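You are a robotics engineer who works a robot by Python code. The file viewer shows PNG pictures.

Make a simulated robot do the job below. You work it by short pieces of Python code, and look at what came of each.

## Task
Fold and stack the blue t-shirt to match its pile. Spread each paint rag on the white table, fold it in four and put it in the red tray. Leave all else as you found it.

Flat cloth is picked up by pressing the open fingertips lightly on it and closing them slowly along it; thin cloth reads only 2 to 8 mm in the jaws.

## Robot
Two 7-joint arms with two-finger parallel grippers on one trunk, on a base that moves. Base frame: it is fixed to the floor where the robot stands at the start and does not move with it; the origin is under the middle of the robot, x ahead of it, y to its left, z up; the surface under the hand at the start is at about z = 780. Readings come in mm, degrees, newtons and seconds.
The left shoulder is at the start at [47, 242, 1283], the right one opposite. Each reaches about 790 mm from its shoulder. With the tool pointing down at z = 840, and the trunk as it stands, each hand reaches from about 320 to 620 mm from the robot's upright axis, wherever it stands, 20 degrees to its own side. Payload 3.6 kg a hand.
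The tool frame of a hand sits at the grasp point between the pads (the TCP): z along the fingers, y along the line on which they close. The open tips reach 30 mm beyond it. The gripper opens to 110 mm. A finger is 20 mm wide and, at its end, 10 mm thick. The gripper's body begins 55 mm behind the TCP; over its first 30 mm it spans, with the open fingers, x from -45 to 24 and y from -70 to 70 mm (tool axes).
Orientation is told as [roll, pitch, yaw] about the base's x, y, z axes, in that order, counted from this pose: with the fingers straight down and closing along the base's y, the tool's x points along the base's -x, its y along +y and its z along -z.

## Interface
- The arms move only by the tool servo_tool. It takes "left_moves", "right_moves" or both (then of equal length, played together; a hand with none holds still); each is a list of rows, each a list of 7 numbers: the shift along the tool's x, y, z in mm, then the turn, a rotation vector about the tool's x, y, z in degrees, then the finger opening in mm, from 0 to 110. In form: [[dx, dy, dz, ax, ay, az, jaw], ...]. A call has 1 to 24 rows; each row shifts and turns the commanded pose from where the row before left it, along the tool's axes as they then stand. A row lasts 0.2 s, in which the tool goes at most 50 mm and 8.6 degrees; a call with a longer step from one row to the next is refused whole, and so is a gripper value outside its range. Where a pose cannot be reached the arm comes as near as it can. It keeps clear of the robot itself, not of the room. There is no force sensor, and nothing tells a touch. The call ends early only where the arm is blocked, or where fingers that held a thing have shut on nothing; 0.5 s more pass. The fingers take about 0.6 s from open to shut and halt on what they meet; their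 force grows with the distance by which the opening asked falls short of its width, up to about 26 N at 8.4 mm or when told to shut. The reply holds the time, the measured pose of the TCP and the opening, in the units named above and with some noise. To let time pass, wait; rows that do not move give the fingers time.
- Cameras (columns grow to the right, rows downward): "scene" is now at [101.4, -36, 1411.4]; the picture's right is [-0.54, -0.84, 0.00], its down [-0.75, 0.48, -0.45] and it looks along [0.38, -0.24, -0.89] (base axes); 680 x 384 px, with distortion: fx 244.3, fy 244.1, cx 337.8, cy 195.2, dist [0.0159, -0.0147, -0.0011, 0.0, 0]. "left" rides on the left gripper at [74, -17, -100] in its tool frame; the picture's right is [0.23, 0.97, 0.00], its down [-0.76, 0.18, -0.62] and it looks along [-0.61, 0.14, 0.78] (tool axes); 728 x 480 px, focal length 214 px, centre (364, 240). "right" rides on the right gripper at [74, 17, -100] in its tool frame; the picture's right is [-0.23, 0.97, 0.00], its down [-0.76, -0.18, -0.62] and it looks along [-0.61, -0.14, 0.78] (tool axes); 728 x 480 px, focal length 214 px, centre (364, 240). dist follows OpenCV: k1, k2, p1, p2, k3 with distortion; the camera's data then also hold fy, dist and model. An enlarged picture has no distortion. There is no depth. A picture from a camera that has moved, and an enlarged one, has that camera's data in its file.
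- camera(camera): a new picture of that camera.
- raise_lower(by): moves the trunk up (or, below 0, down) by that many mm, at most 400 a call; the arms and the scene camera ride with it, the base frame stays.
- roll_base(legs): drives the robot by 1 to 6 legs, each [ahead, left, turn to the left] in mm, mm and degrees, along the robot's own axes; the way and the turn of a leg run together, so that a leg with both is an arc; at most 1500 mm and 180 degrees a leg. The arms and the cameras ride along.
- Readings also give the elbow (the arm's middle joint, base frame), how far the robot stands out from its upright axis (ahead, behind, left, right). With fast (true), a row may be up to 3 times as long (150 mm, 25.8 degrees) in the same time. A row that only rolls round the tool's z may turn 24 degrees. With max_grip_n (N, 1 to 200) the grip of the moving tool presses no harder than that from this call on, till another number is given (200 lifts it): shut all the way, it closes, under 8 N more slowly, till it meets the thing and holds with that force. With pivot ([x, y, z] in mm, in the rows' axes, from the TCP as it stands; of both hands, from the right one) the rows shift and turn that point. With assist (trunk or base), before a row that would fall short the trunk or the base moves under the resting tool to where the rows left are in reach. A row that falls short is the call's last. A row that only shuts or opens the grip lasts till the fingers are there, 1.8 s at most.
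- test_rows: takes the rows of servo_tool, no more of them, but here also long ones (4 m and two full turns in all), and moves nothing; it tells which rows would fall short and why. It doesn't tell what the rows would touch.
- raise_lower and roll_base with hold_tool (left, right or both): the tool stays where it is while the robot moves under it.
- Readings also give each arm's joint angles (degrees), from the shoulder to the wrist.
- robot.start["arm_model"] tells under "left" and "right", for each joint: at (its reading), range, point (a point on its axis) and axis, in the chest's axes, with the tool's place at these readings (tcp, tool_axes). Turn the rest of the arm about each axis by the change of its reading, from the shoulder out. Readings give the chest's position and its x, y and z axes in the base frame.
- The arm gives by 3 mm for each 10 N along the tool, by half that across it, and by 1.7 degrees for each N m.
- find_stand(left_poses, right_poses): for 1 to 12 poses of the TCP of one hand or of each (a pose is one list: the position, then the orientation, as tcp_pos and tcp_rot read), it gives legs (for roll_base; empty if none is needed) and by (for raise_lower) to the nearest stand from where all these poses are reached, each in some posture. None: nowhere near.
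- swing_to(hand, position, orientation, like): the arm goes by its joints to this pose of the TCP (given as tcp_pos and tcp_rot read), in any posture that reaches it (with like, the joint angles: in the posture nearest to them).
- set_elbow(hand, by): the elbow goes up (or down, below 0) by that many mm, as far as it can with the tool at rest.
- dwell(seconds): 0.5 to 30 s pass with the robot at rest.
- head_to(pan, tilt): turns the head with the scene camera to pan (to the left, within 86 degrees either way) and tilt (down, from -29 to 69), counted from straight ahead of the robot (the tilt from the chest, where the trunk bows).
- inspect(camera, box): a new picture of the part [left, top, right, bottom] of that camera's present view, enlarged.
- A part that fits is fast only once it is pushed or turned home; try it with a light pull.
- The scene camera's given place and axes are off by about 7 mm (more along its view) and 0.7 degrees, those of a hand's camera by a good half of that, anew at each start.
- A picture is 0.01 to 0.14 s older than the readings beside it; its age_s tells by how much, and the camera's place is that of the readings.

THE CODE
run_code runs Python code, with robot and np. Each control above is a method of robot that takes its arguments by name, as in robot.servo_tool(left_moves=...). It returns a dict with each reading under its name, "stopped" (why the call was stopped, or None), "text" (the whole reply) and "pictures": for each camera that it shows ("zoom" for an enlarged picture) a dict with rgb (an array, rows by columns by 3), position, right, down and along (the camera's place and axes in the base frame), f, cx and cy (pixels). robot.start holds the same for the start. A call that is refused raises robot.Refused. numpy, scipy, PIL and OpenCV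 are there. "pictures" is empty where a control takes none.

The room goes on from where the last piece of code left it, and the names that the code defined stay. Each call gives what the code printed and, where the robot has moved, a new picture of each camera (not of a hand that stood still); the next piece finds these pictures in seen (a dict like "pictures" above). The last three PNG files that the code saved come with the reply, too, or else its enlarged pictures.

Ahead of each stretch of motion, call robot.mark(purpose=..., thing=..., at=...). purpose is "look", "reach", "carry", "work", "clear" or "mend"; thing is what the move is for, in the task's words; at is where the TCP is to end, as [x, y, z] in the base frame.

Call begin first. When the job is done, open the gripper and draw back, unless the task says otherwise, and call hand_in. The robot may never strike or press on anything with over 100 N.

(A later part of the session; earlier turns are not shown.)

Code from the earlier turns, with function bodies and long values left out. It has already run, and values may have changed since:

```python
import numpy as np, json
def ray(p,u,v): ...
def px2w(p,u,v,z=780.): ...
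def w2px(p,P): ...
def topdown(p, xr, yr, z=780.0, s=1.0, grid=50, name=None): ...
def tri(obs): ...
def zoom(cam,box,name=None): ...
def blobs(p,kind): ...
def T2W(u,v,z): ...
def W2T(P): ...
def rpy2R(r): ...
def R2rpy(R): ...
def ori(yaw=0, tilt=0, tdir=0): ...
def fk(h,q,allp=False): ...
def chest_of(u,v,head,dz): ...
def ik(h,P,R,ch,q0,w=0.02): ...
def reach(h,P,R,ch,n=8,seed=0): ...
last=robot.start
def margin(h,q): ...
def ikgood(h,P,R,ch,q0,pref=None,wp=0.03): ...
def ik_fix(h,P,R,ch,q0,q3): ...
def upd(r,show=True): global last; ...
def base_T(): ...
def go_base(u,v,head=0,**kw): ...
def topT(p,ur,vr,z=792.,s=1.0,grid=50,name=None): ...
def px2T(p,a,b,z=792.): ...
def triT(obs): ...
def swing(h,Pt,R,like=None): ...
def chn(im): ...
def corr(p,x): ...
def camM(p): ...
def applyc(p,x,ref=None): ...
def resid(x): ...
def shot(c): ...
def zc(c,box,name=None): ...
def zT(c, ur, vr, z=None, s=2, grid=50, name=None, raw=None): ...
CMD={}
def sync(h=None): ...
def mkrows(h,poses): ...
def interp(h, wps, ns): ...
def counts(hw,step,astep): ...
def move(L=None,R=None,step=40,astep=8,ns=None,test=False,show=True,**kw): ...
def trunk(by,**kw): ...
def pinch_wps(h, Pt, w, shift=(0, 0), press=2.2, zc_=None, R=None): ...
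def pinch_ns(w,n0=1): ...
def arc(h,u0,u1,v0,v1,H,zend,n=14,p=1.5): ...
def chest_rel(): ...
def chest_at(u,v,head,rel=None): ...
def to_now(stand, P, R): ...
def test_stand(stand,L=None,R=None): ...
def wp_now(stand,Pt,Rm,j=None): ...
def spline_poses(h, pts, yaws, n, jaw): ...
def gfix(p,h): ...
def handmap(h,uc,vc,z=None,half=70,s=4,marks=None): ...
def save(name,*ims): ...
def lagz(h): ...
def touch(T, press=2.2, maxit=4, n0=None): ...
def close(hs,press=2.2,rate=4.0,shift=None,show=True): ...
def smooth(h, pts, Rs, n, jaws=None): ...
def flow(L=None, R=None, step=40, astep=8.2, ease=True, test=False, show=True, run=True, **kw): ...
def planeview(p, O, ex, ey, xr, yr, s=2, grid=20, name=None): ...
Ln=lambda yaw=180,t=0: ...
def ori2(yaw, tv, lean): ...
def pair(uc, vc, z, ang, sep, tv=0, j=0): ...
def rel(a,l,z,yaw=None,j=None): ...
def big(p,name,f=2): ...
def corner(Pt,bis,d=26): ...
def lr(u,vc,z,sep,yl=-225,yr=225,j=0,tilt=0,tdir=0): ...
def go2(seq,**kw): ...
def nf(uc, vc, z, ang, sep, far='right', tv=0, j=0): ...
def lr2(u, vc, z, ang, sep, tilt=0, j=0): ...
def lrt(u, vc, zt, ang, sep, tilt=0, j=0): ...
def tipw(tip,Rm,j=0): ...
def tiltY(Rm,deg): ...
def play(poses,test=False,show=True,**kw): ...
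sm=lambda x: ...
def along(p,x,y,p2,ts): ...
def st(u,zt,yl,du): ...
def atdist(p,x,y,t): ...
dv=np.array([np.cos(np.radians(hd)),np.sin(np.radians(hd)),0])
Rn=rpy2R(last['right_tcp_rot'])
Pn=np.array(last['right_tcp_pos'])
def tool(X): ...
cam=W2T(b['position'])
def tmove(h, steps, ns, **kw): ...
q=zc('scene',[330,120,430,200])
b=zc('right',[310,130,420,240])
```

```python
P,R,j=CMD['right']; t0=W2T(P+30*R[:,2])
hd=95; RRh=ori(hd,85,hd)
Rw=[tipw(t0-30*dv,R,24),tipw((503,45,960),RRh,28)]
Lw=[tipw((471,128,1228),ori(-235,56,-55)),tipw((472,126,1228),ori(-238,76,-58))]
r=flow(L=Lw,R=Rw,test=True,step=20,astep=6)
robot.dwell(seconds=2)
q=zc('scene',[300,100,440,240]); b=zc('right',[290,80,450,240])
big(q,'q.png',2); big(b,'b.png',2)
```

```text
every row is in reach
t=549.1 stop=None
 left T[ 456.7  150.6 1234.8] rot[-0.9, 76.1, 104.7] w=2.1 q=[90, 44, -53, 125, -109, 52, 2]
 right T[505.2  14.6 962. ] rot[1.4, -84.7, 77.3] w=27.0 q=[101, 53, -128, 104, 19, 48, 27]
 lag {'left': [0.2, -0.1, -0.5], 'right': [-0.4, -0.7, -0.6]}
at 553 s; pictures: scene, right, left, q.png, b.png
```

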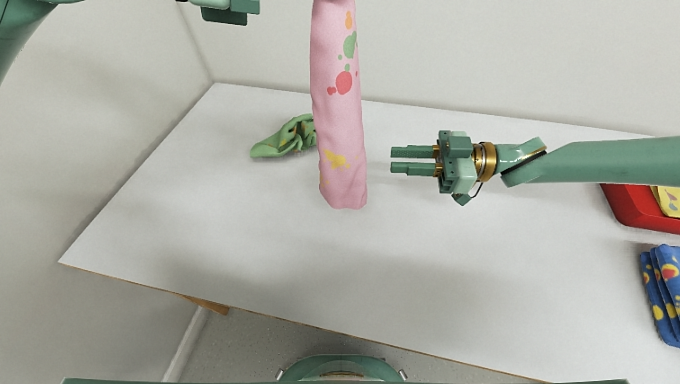

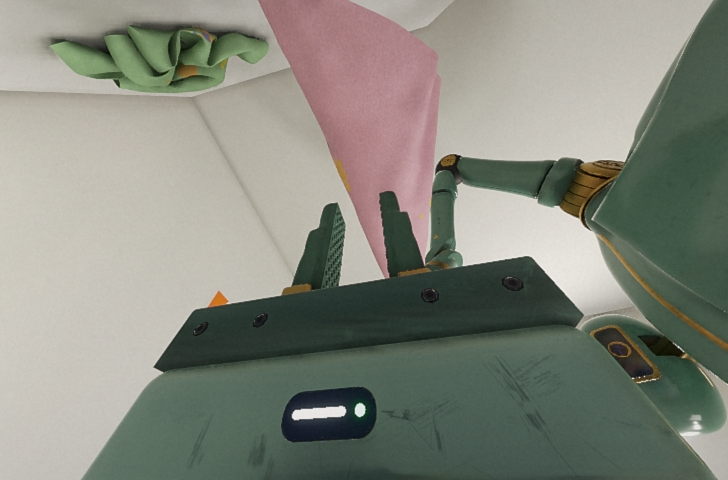

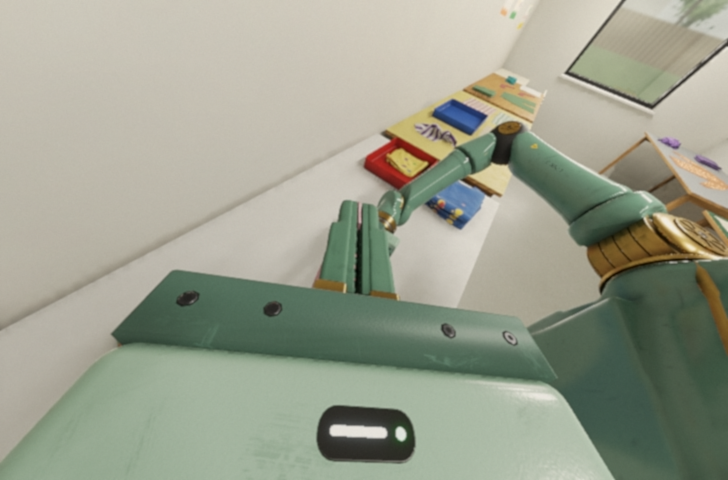

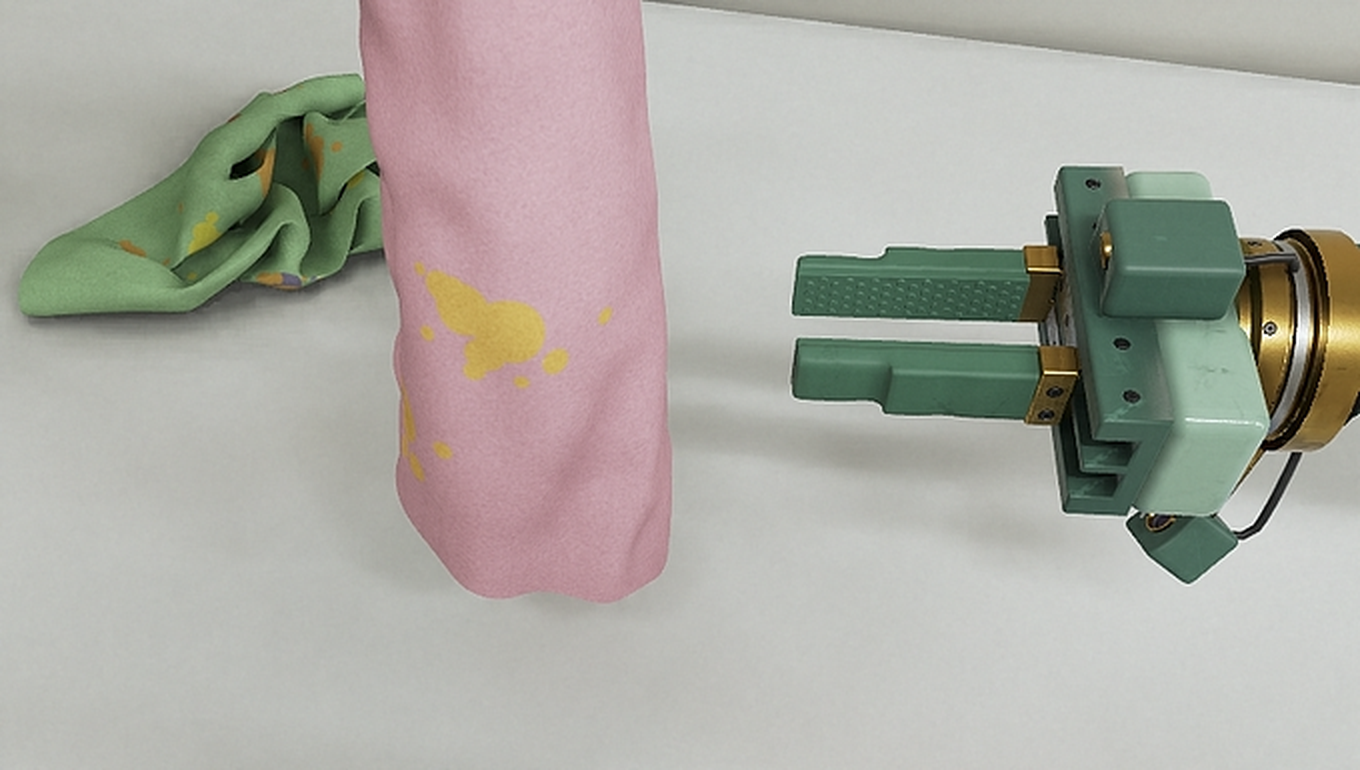

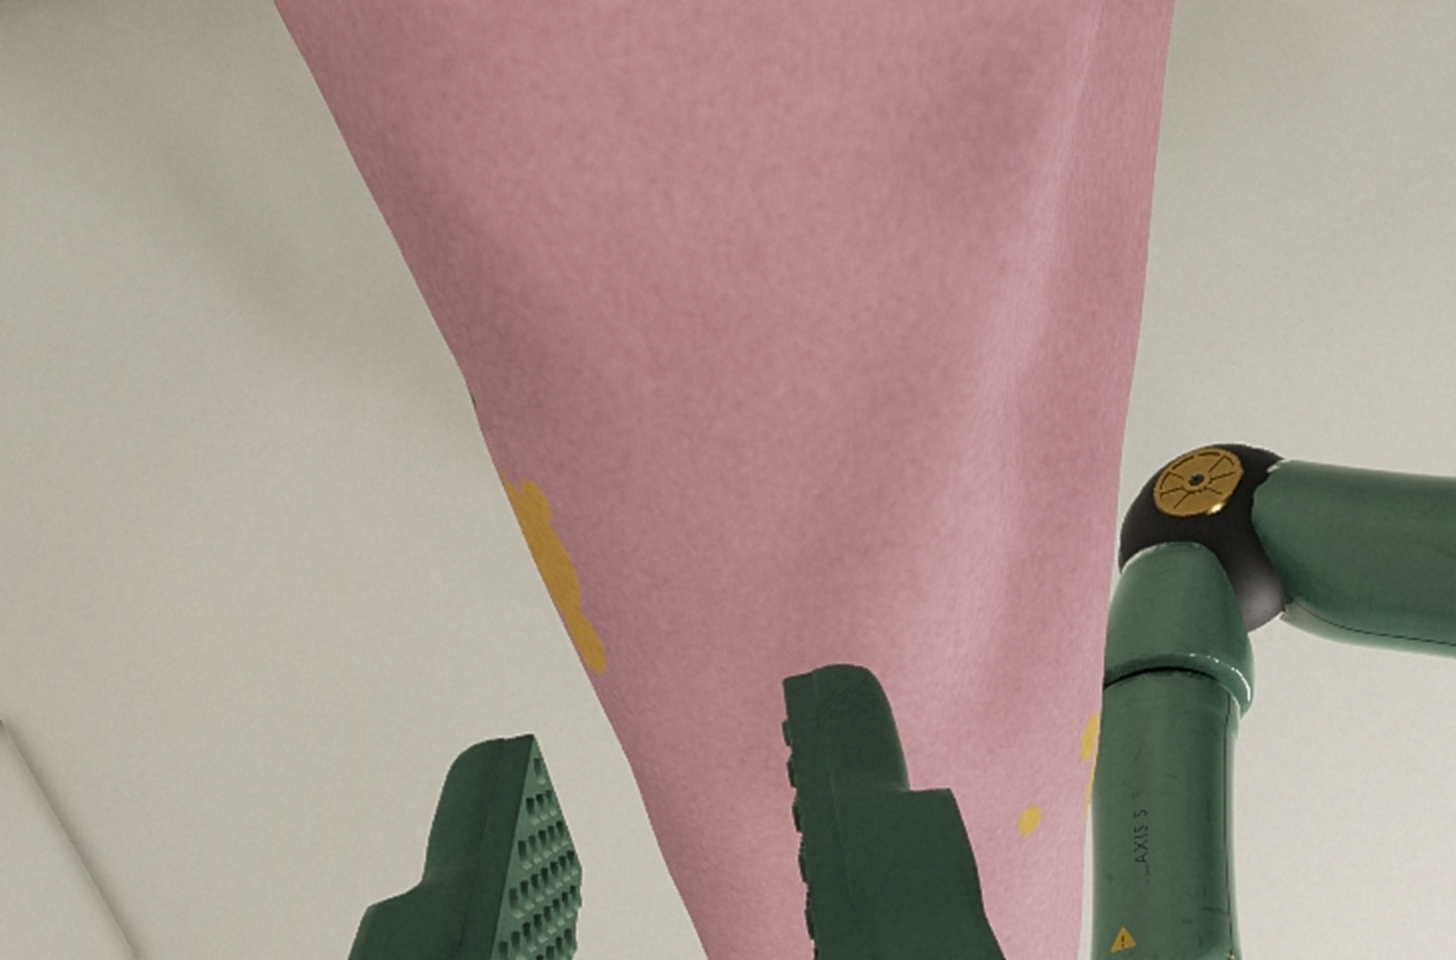

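```python
hd=105; RRh=ori(hd,85,hd)
r=flow(L=[tipw((455,130,1228),ori(-287,63,-107))],R=[tipw((495,30,958),RRh,26)],test=True,step=20,astep=6)
robot.dwell(seconds=2.5)
q=zc('scene',[300,100,440,240]); b=zc('right',[290,80,450,240])
big(q,'q.png',2); big(b,'b.png',2)
```

```text
every row is in reach
t=556.2 stop=None
 left T[ 463.5  154.9 1240.8] rot[-0.2, 63.0, 56.2] w=2.1 q=[100, 26, -58, 82, -73, 103, -82]
 right T[502.3   1.  960.8] rot[2.7, -84.8, 85.5] w=27.0 q=[101, 51, -127, 97, 4, 61, 32]
 lag {'left': [0.7, -0.6, -0.8], 'right': [-0.4, -0.1, 0.2]}
at 559 s; pictures: scene, right, left, q.png, b.png
```

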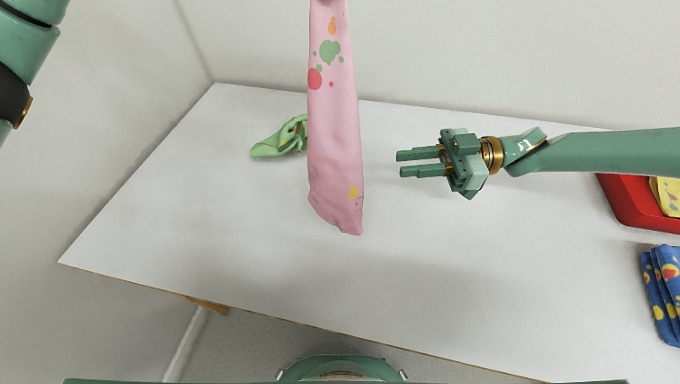

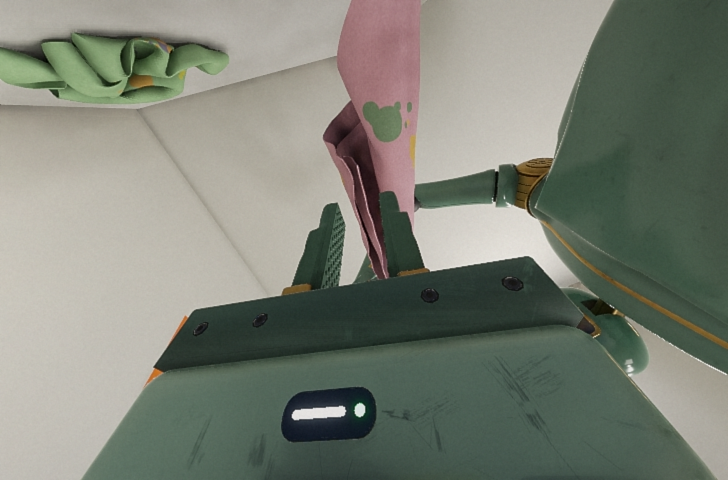

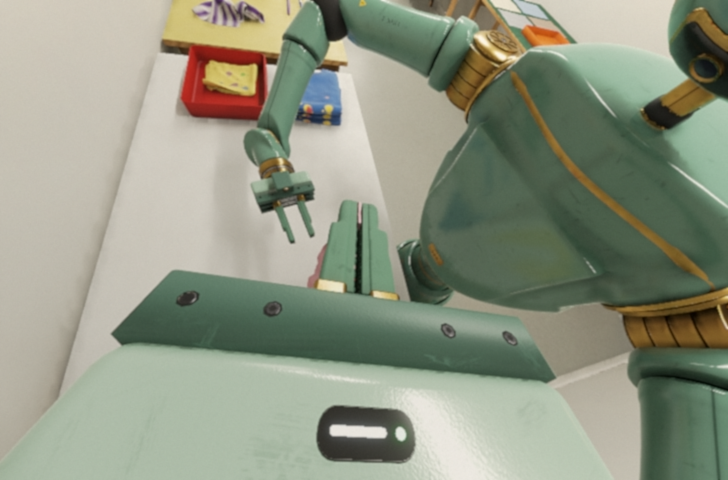

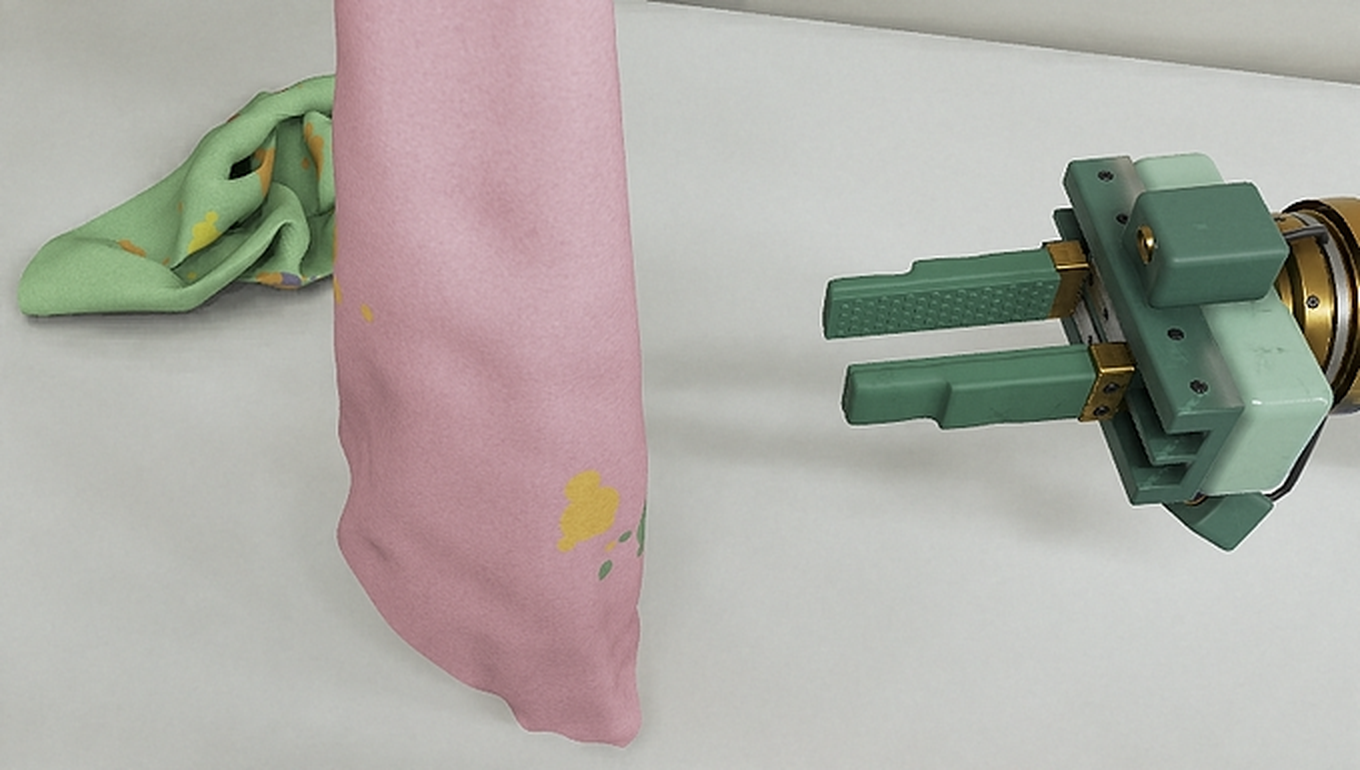

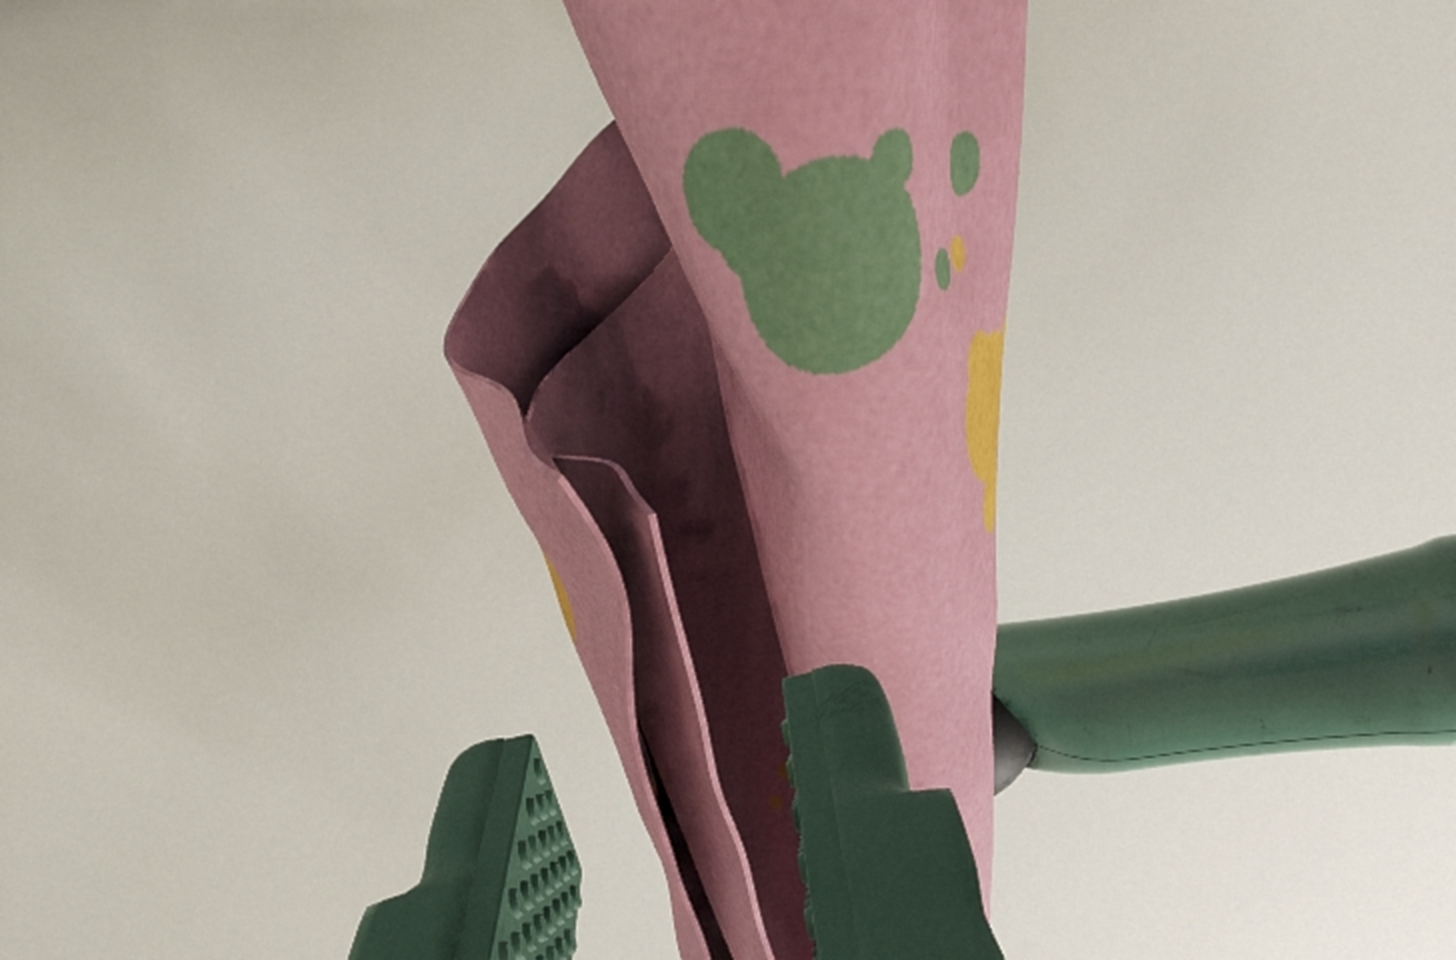

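```python
b1=b
for z_ in (935,945,955): print(px2T(b1,281,240,z_),px2T(b1,327,258,z_+8))
r=flow(R=[tipw((482,82,952),RRh,24)],step=20)
robot.dwell(seconds=0.5)
b=zc('right',[300,100,430,230]); big(b,'b.png',2)
```

```text
[496.   93.4 935. ] [484.6  88.8 943. ]
[490.8 145.9 945. ] [478.  131.2 953. ]
[485.7 198.3 955. ] [471.3 173.6 963. ]
t=560.0 stop=None
 left T[ 463.1  155.  1241.5] rot[-0.3, 63.0, 56.2] w=2.1 q=[100, 26, -58, 82, -73, 103, -82]
 right T[489.8  53.1 954.5] rot[2.3, -84.8, 86.4] w=23.9 q=[98, 45, -123, 98, 9, 53, 32]
 lag {'right': [0.1, -0.0, -0.1]}
at 561 s; pictures: scene, right, b.png
```

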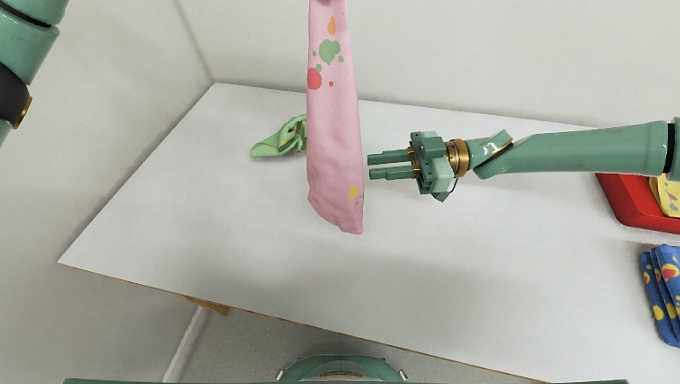

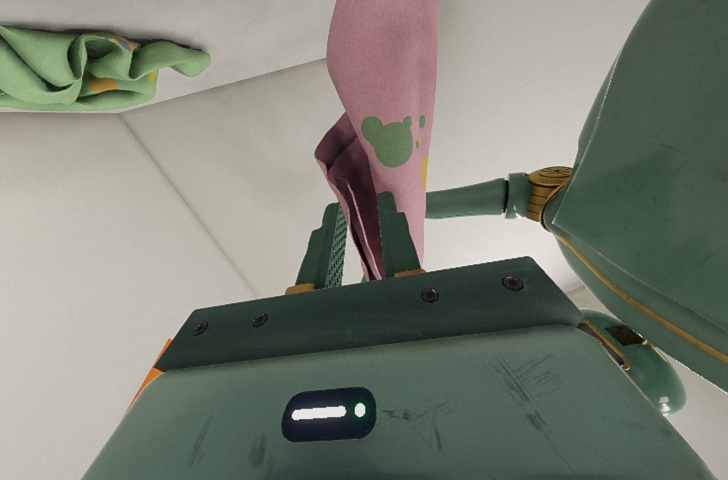

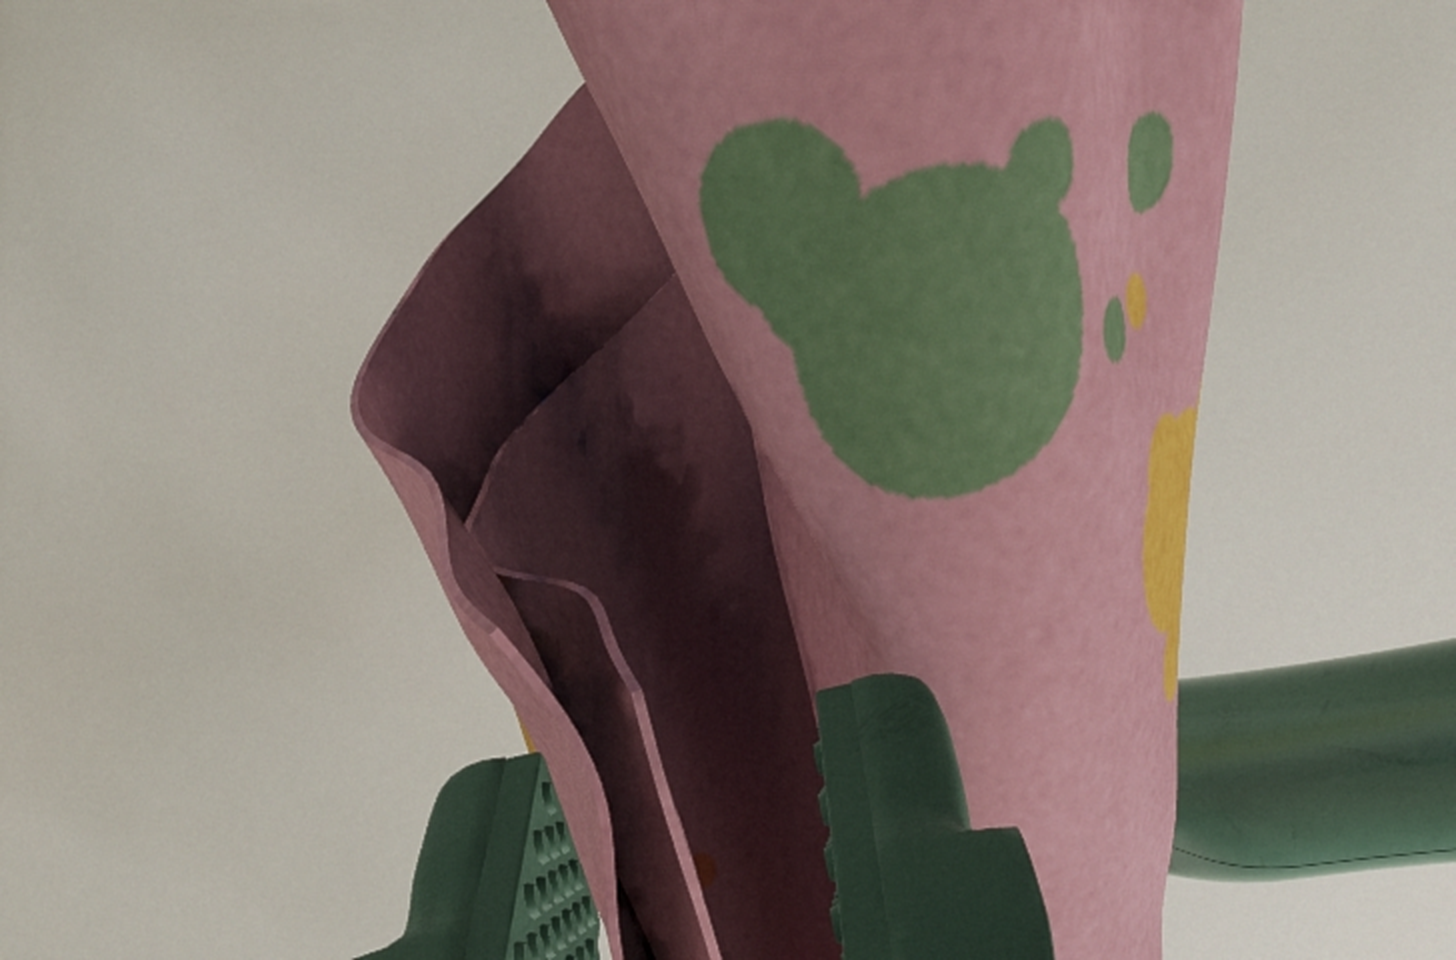

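```python
Rn=rpy2R(last['right_tcp_rot']); Pn=np.array(last['right_tcp_pos']); cam=W2T(b['position'])
for nm,o in (('FR',[(b1,281,239),(b,246,315)]),('NL',[(b1,327,258),(b,318,346)]),('NLbend',[(b1,307,232),(b,296,296)]),('lobe',[(b1,222,175),(b,176,203)]),('dot',[(b1,482,81),(b,575,81)])):
    X,res=triT(o); print(nm,X,res,tool(X))
X,_=triT([(b1,281,239),(b,246,315)]); dF=np.linalg.norm(X-cam)
for xy in [(246,315),(276,355),(302,395),(307,440)]: print('FR edge',tool(atdist(b,*xy,dF+(xy[1]-315)*0.07)))
X,_=triT([(b1,327,258),(b,318,346)]); dN=np.linalg.norm(X-cam)
for xy in [(318,346),(335,405),(356,475)]: print('NL edge',tool(atdist(b,*xy,dN+(xy[1]-346)*0.07)))
q=zc('scene',[340,130,420,200],'q.png')
```

```text
FR [497.8  87.3 932.6] [1.7 1.7] [ 19.  -16.8  32.8]
NL [486.9  85.2 941.4] [1.8 1.8] [10.2 -5.7 32.8]
NLbend [486.6 108.7 937.6] [1. 1.] [ 11.9 -11.6  55.8]
lobe [504.4 143.8 918.1] [0. 0.] [ 28.5 -38.   86.6]
dot [429.   92.1 911. ] [1. 1.] [38.6 48.3 57.3]
FR edge [ 19.9 -18.2  32.8]
FR edge [ 11.  -15.4  32.8]
FR edge [  2.1 -13.   32. ]
FR edge [ -6.9 -14.5  30.3]
NL edge [10.8 -7.3 32.8]
NL edge [-1.3 -7.3 31.4]
NL edge [-16.   -6.8  28.1]
at 561 s; pictures: q.png
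```

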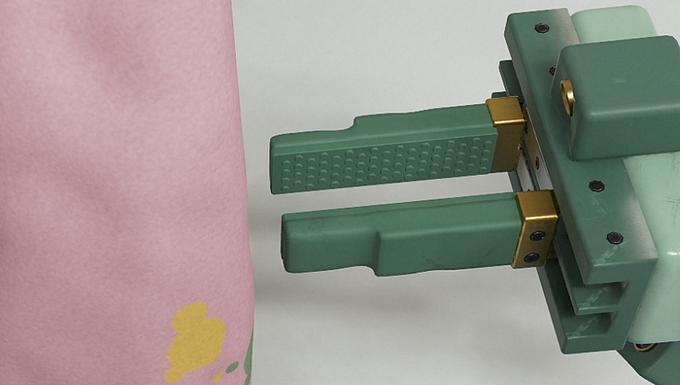

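```python
for xy in [(246,315),(276,355),(302,395),(318,346),(335,405)]: print(xy,tool(atdist(b,*xy,185+(xy[1]-315)*0.1)))
b2=b
r=tmove('right',[(3,-28,8,24)],[3])
robot.dwell(seconds=0.5)
b=zc('right',[320,110,440,230]); big(b,'b.png',2)
```

```text
(246, 315) [  6.9 -26.3  65.7]
(276, 355) [ -4.4 -22.9  66.1]
(302, 395) [-15.7 -19.9  65.7]
(318, 346) [ -4.8 -12.9  66.8]
(335, 405) [-20.3 -12.9  65.6]
t=561.9 stop=None
 left T[ 463.3  155.4 1241.3] rot[-0.3, 63.0, 56.2] w=2.1 q=[100, 26, -58, 82, -73, 103, -82]
 right T[514.4  67.8 950.8] rot[2.6, -84.7, 86.1] w=23.9 q=[97, 40, -122, 90, 9, 57, 33]
 lag {'right': [-0.4, -0.0, -0.1]}
at 562 s; pictures: scene, right, b.png
```

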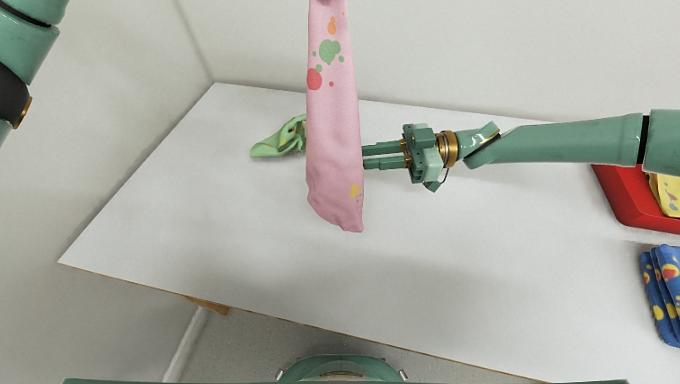

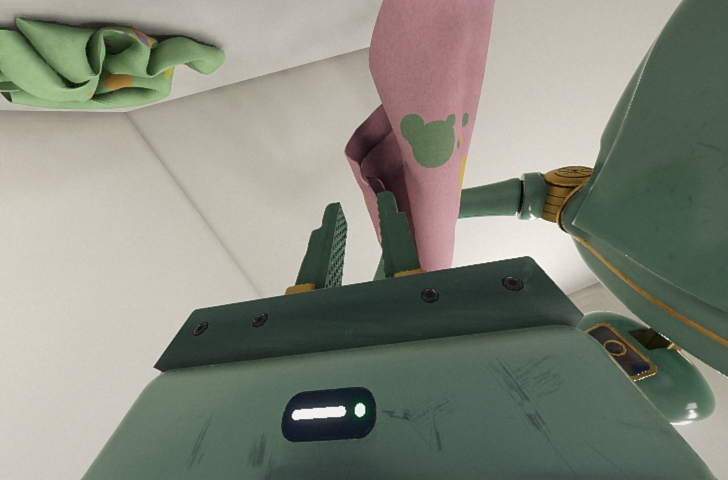

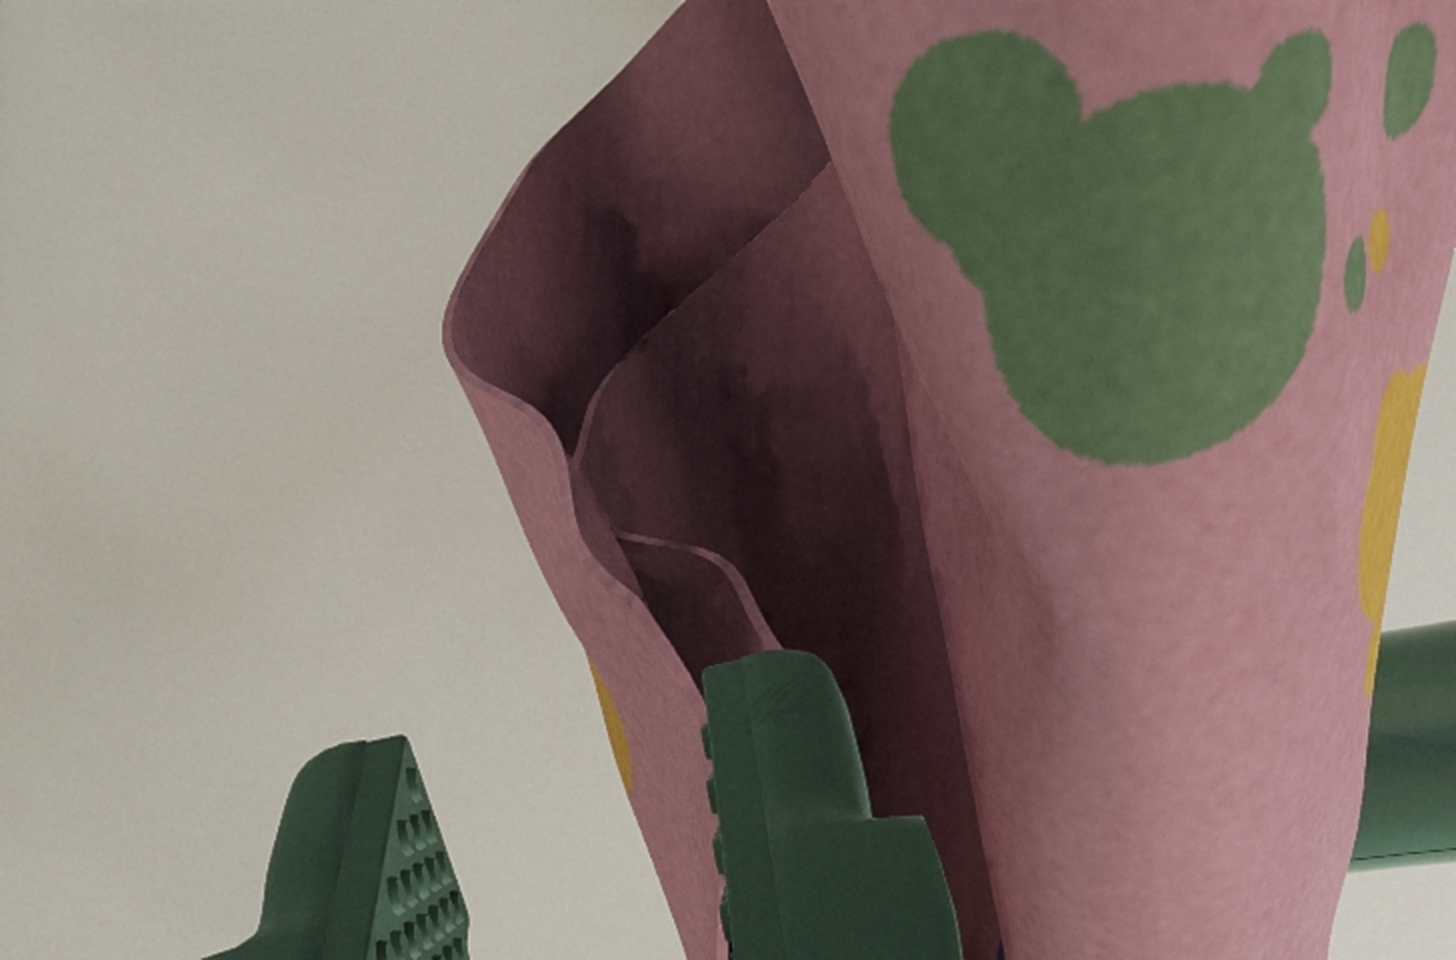

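```python
Rn=rpy2R(last['right_tcp_rot']); Pn=np.array(last['right_tcp_pos']); cam=W2T(b['position'])
for nm,o in (('FR',[(b2,246,315),(b,318,298)]),('NLbend',[(b2,296,296),(b,362,281)]),('lobe',[(b2,176,203),(b,222,166)]),('dot',[(b2,575,81),(b,705,40)]),('dot2',[(b2,557,165),(b,677,137)])):
    X,res=triT(o); print(nm,X,res,tool(X))
q=zc('scene',[300,100,440,240],'q.png')
```

```text
FR [498.3 114.  939. ] [0.2 0.2] [ 7.3  3.4 49.7]
NLbend [485.6 129.  943.1] [0.3 0.3] [ 1.6 11.8 67. ]
lobe [504.4 151.1 918.4] [0.7 0.7] [ 24.6 -12.3  85.7]
dot [422.4 107.4 914.4] [0.6 0.6] [30.8 78.3 65.5]
dot2 [428.2 107.  928.6] [0.7 0.7] [16.8 72.9 62.2]
at 562 s; pictures: q.png
```

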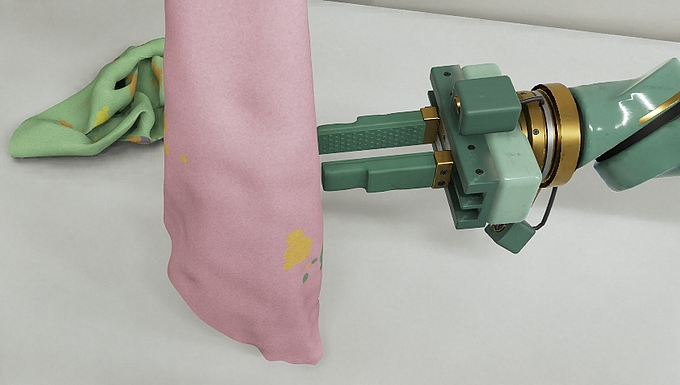

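```python
r=tmove('right',[(10,1,12,24),(10,1,38,24)],[2,4])
b=zc('right',[320,130,440,250]); big(b,'b.png',2)
```

```text
t=563.9 stop=None
 left T[ 463.2  155.5 1241.3] rot[-0.3, 63.0, 56.2] w=2.1 q=[100, 26, -58, 82, -73, 103, -82]
 right T[503.5 103.4 938. ] rot[1.9, -84.8, 86.9] w=23.9 q=[93, 36, -120, 90, 12, 52, 32]
 lag {'right': [-0.8, 0.2, 0.3]}
at 565 s; pictures: scene, right, b.png
```

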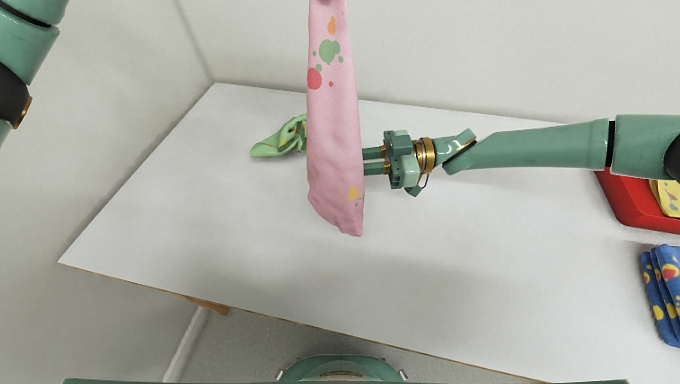

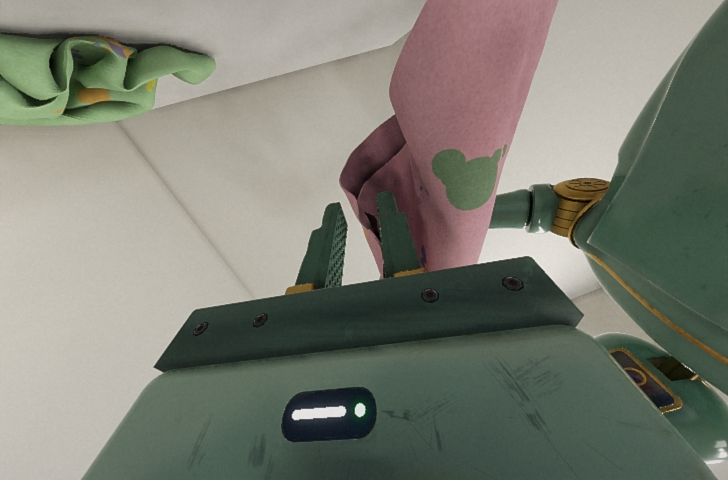

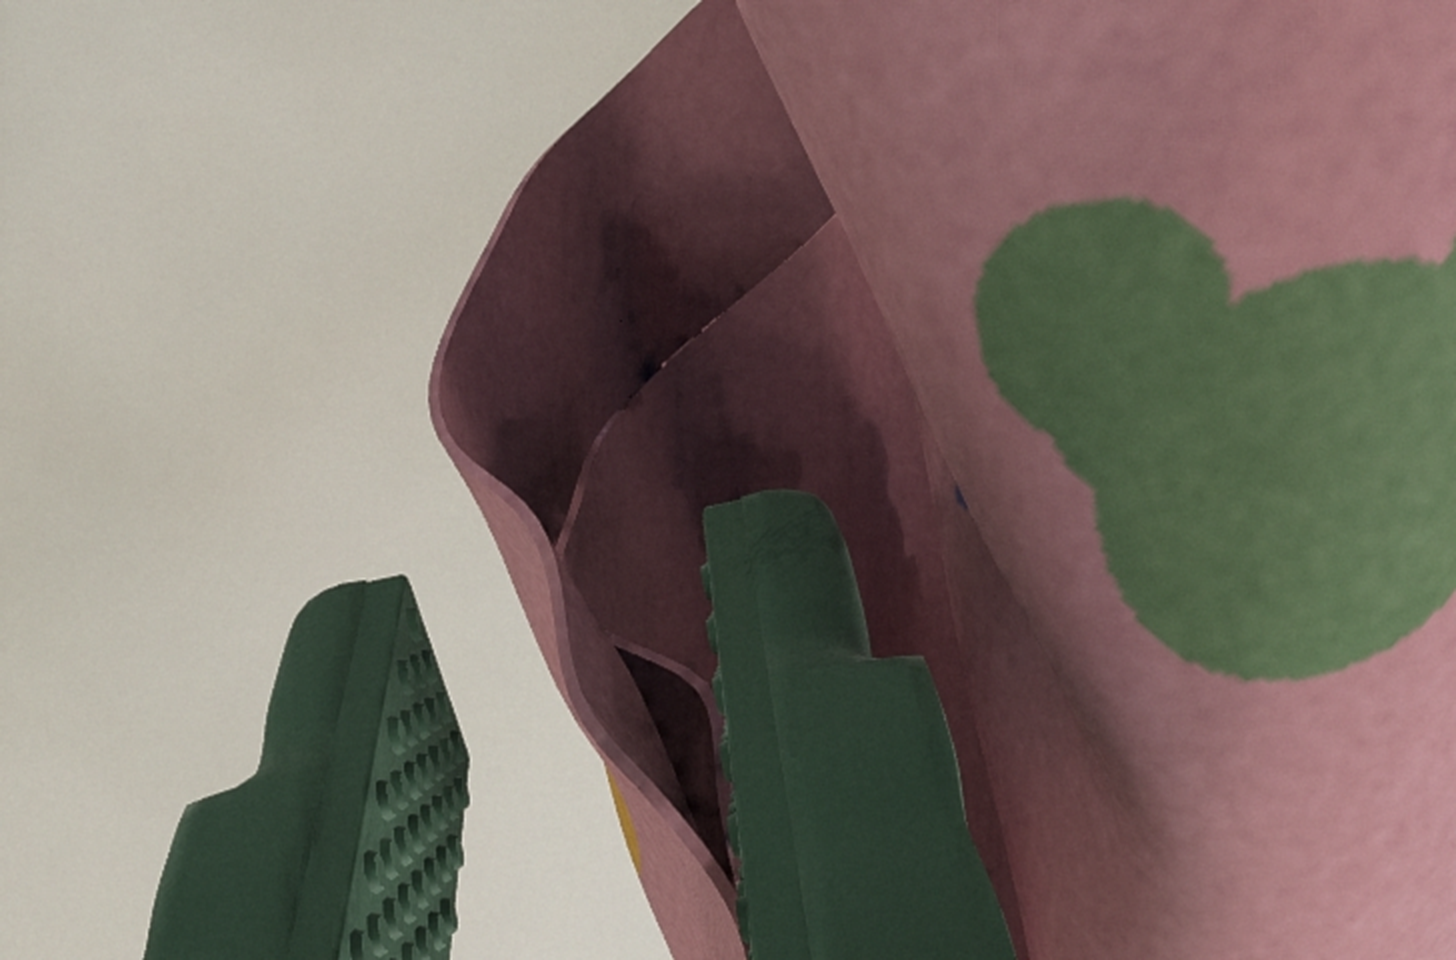

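```python
Rn=rpy2R(last['right_tcp_rot']); Pn=np.array(last['right_tcp_pos']); cam=W2T(b['position'])
print('pred FR',np.round(w2px(b,T2W(498.3,114,939))),'NLbend',np.round(w2px(b,T2W(485.6,129,943.1))),'lobe',np.round(w2px(b,T2W(504.4,151.1,918.4))))
for t in (130,135,140,145,150): print(t,tool(atdist(b,357,432,t)),tool(atdist(b,353,345,t+15)))
for pt in ((-10,9.7,30),(-10,9.7,12),(0,9.7,12),(10,9.7,12)): print(pt,np.round(w2px(b,Pn+Rn@np.array(pt))))
zc('right',[330,190,420,290],'b.png')
```

```text
pred FR [332. 375.] NLbend [381. 337.] lobe [220. 206.]
130 [-5.5  4.8  0. ] [-2.9  6.  20.3]
135 [-8.6  4.5  4. ] [-5.5  5.7 24.5]
140 [-11.7   4.1   7.9] [-8.2  5.3 28.8]
145 [-14.7   3.6  11.9] [-10.8   5.   32.9]
150 [-17.7   3.3  15.8] [-13.5   4.8  37.2]
(-10, 9.7, 30) [378. 345.]
(-10, 9.7, 12) [387. 403.]
(0, 9.7, 12) [376. 353.]
(10, 9.7, 12) [363. 298.]
at 566 s; pictures: b.png
```

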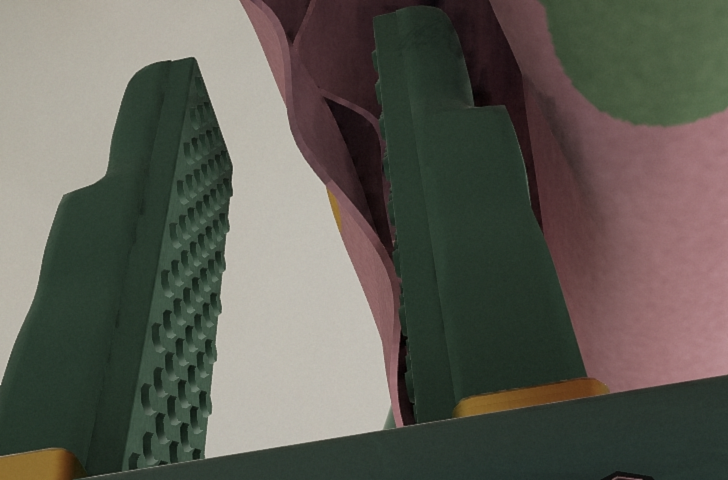

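```python
a=zc('left',[270,200,370,320],'a.png'); b=zc('right',[340,190,410,270],'b.png')
```

```text
at 566 s; pictures: a.png, b.png
```

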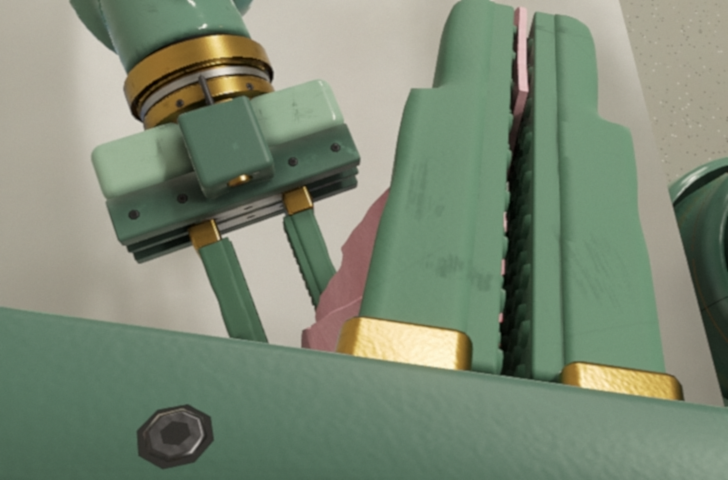

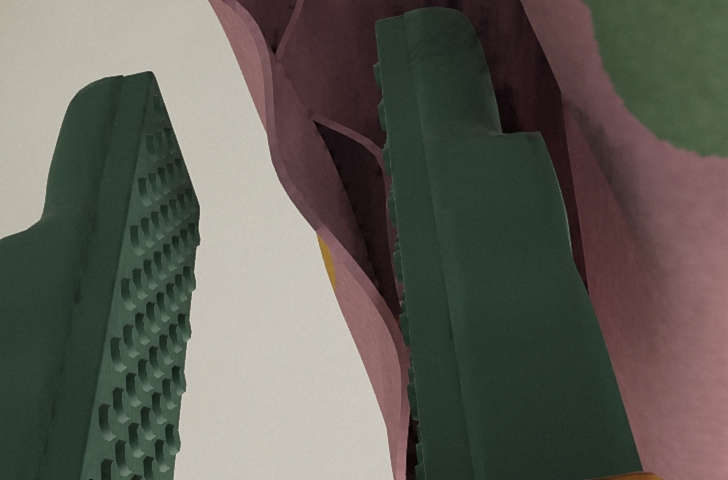

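```python
r=tmove('right',[(3,-1,0,24),(3,-7,1,24),(-7,-7,2,24)],[1,2,3])
b=zc('right',[320,150,430,270]); big(b,'b.png',2)
```

```text
t=567.6 stop=None
 left T[ 463.2  155.4 1241.3] rot[-0.2, 63.0, 56.2] w=2.1 q=[100, 26, -58, 82, -73, 103, -82]
 right T[509.8 107.5 944.3] rot[1.5, -84.7, 87.2] w=23.9 q=[94, 35, -119, 89, 12, 52, 34]
 lag {'right': [-0.6, -0.1, -0.2]}
at 568 s; pictures: scene, right, b.png
```

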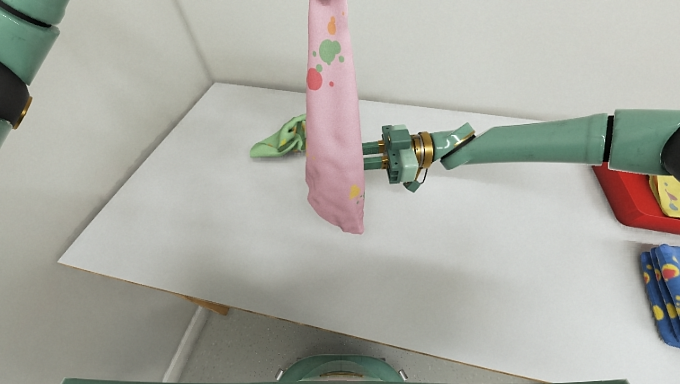

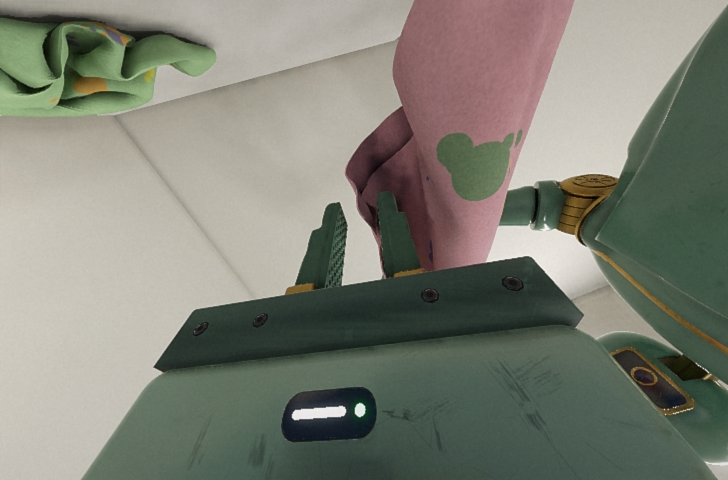

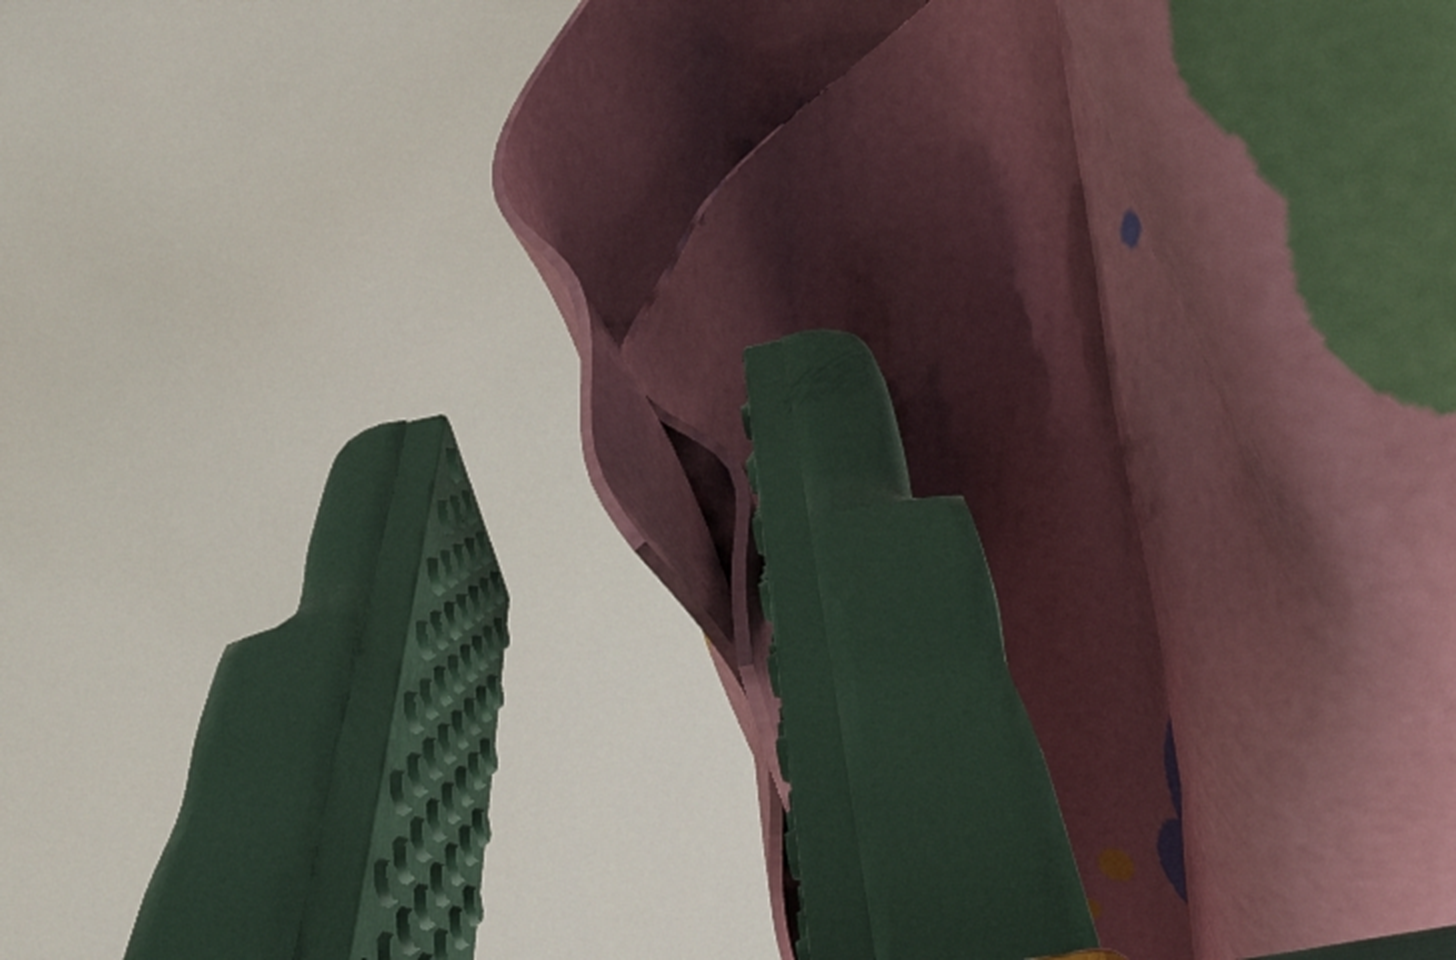

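```python
Rn=rpy2R(last['right_tcp_rot']); Pn=np.array(last['right_tcp_pos']); cam=W2T(b['position'])
for t in (120,125,130,135,140,145): print(t,'FR',tool(atdist(b,320,273,t)),'NL',tool(atdist(b,372,333,t)),'NLbend',tool(atdist(b,368,232,t+20)))
a=zc('left',[270,200,370,320],'a.png')
```

```text
120 FR [10.4 -0.4 -0.8] NL [ 2.2  4.9 -5.9] NLbend [ 3.7  6.  19.2]
125 FR [ 7.8 -1.1  3.3] NL [-0.8  4.6 -1.9] NLbend [ 1.2  5.9 23.5]
130 FR [ 5.2 -1.7  7.5] NL [-3.8  4.2  2.1] NLbend [-1.4  5.6 27.8]
135 FR [ 2.5 -2.2 11.8] NL [-6.8  3.8  6.1] NLbend [-3.8  5.3 32.1]
140 FR [-0.1 -2.8 16. ] NL [-9.8  3.4 10.2] NLbend [-6.3  5.  36.5]
145 FR [-2.7 -3.4 20.3] NL [-12.7   3.1  14.2] NLbend [-8.8  4.7 40.7]
at 568 s; pictures: a.png
```

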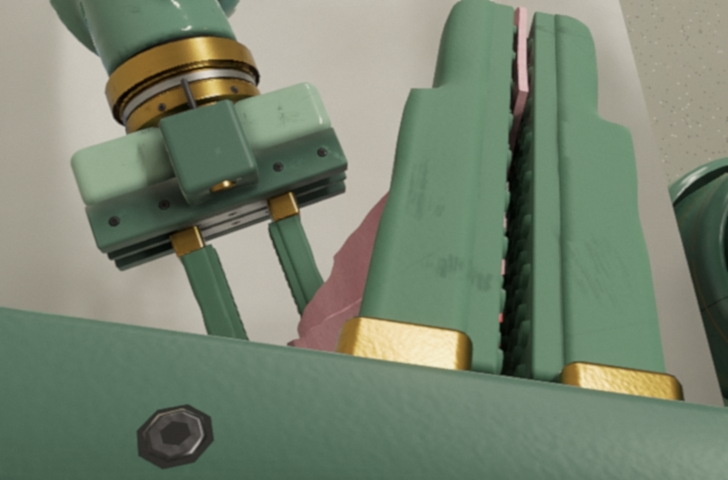

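```python
P,R,j=CMD['right']; t0=W2T(P+30*R[:,2]); Rr=ori(105,72,105); lv=W2T(R[:,1])
r=move(R=[tipw(t0+[0,0,-14]+2*lv,ori(105,78,105),24),tipw(t0+[0,0,-15]+7*lv,Rr,24)],ns=[3,2])
robot.dwell(seconds=1.0)
b=zc('right',[320,150,430,270]); big(b,'b.png',2)
```

```text
t=569.8 stop=None
 left T[ 463.2  155.3 1241.4] rot[-0.3, 63.0, 56.2] w=2.1 q=[100, 26, -58, 82, -73, 103, -82]
 right T[502.7 107.2 936.2] rot[0.5, -71.9, 88.0] w=23.9 q=[103, 34, -127, 95, 10, 40, 44]
 lag {'right': [-0.6, 0.1, 0.1]}
at 571 s; pictures: scene, right, b.png
```

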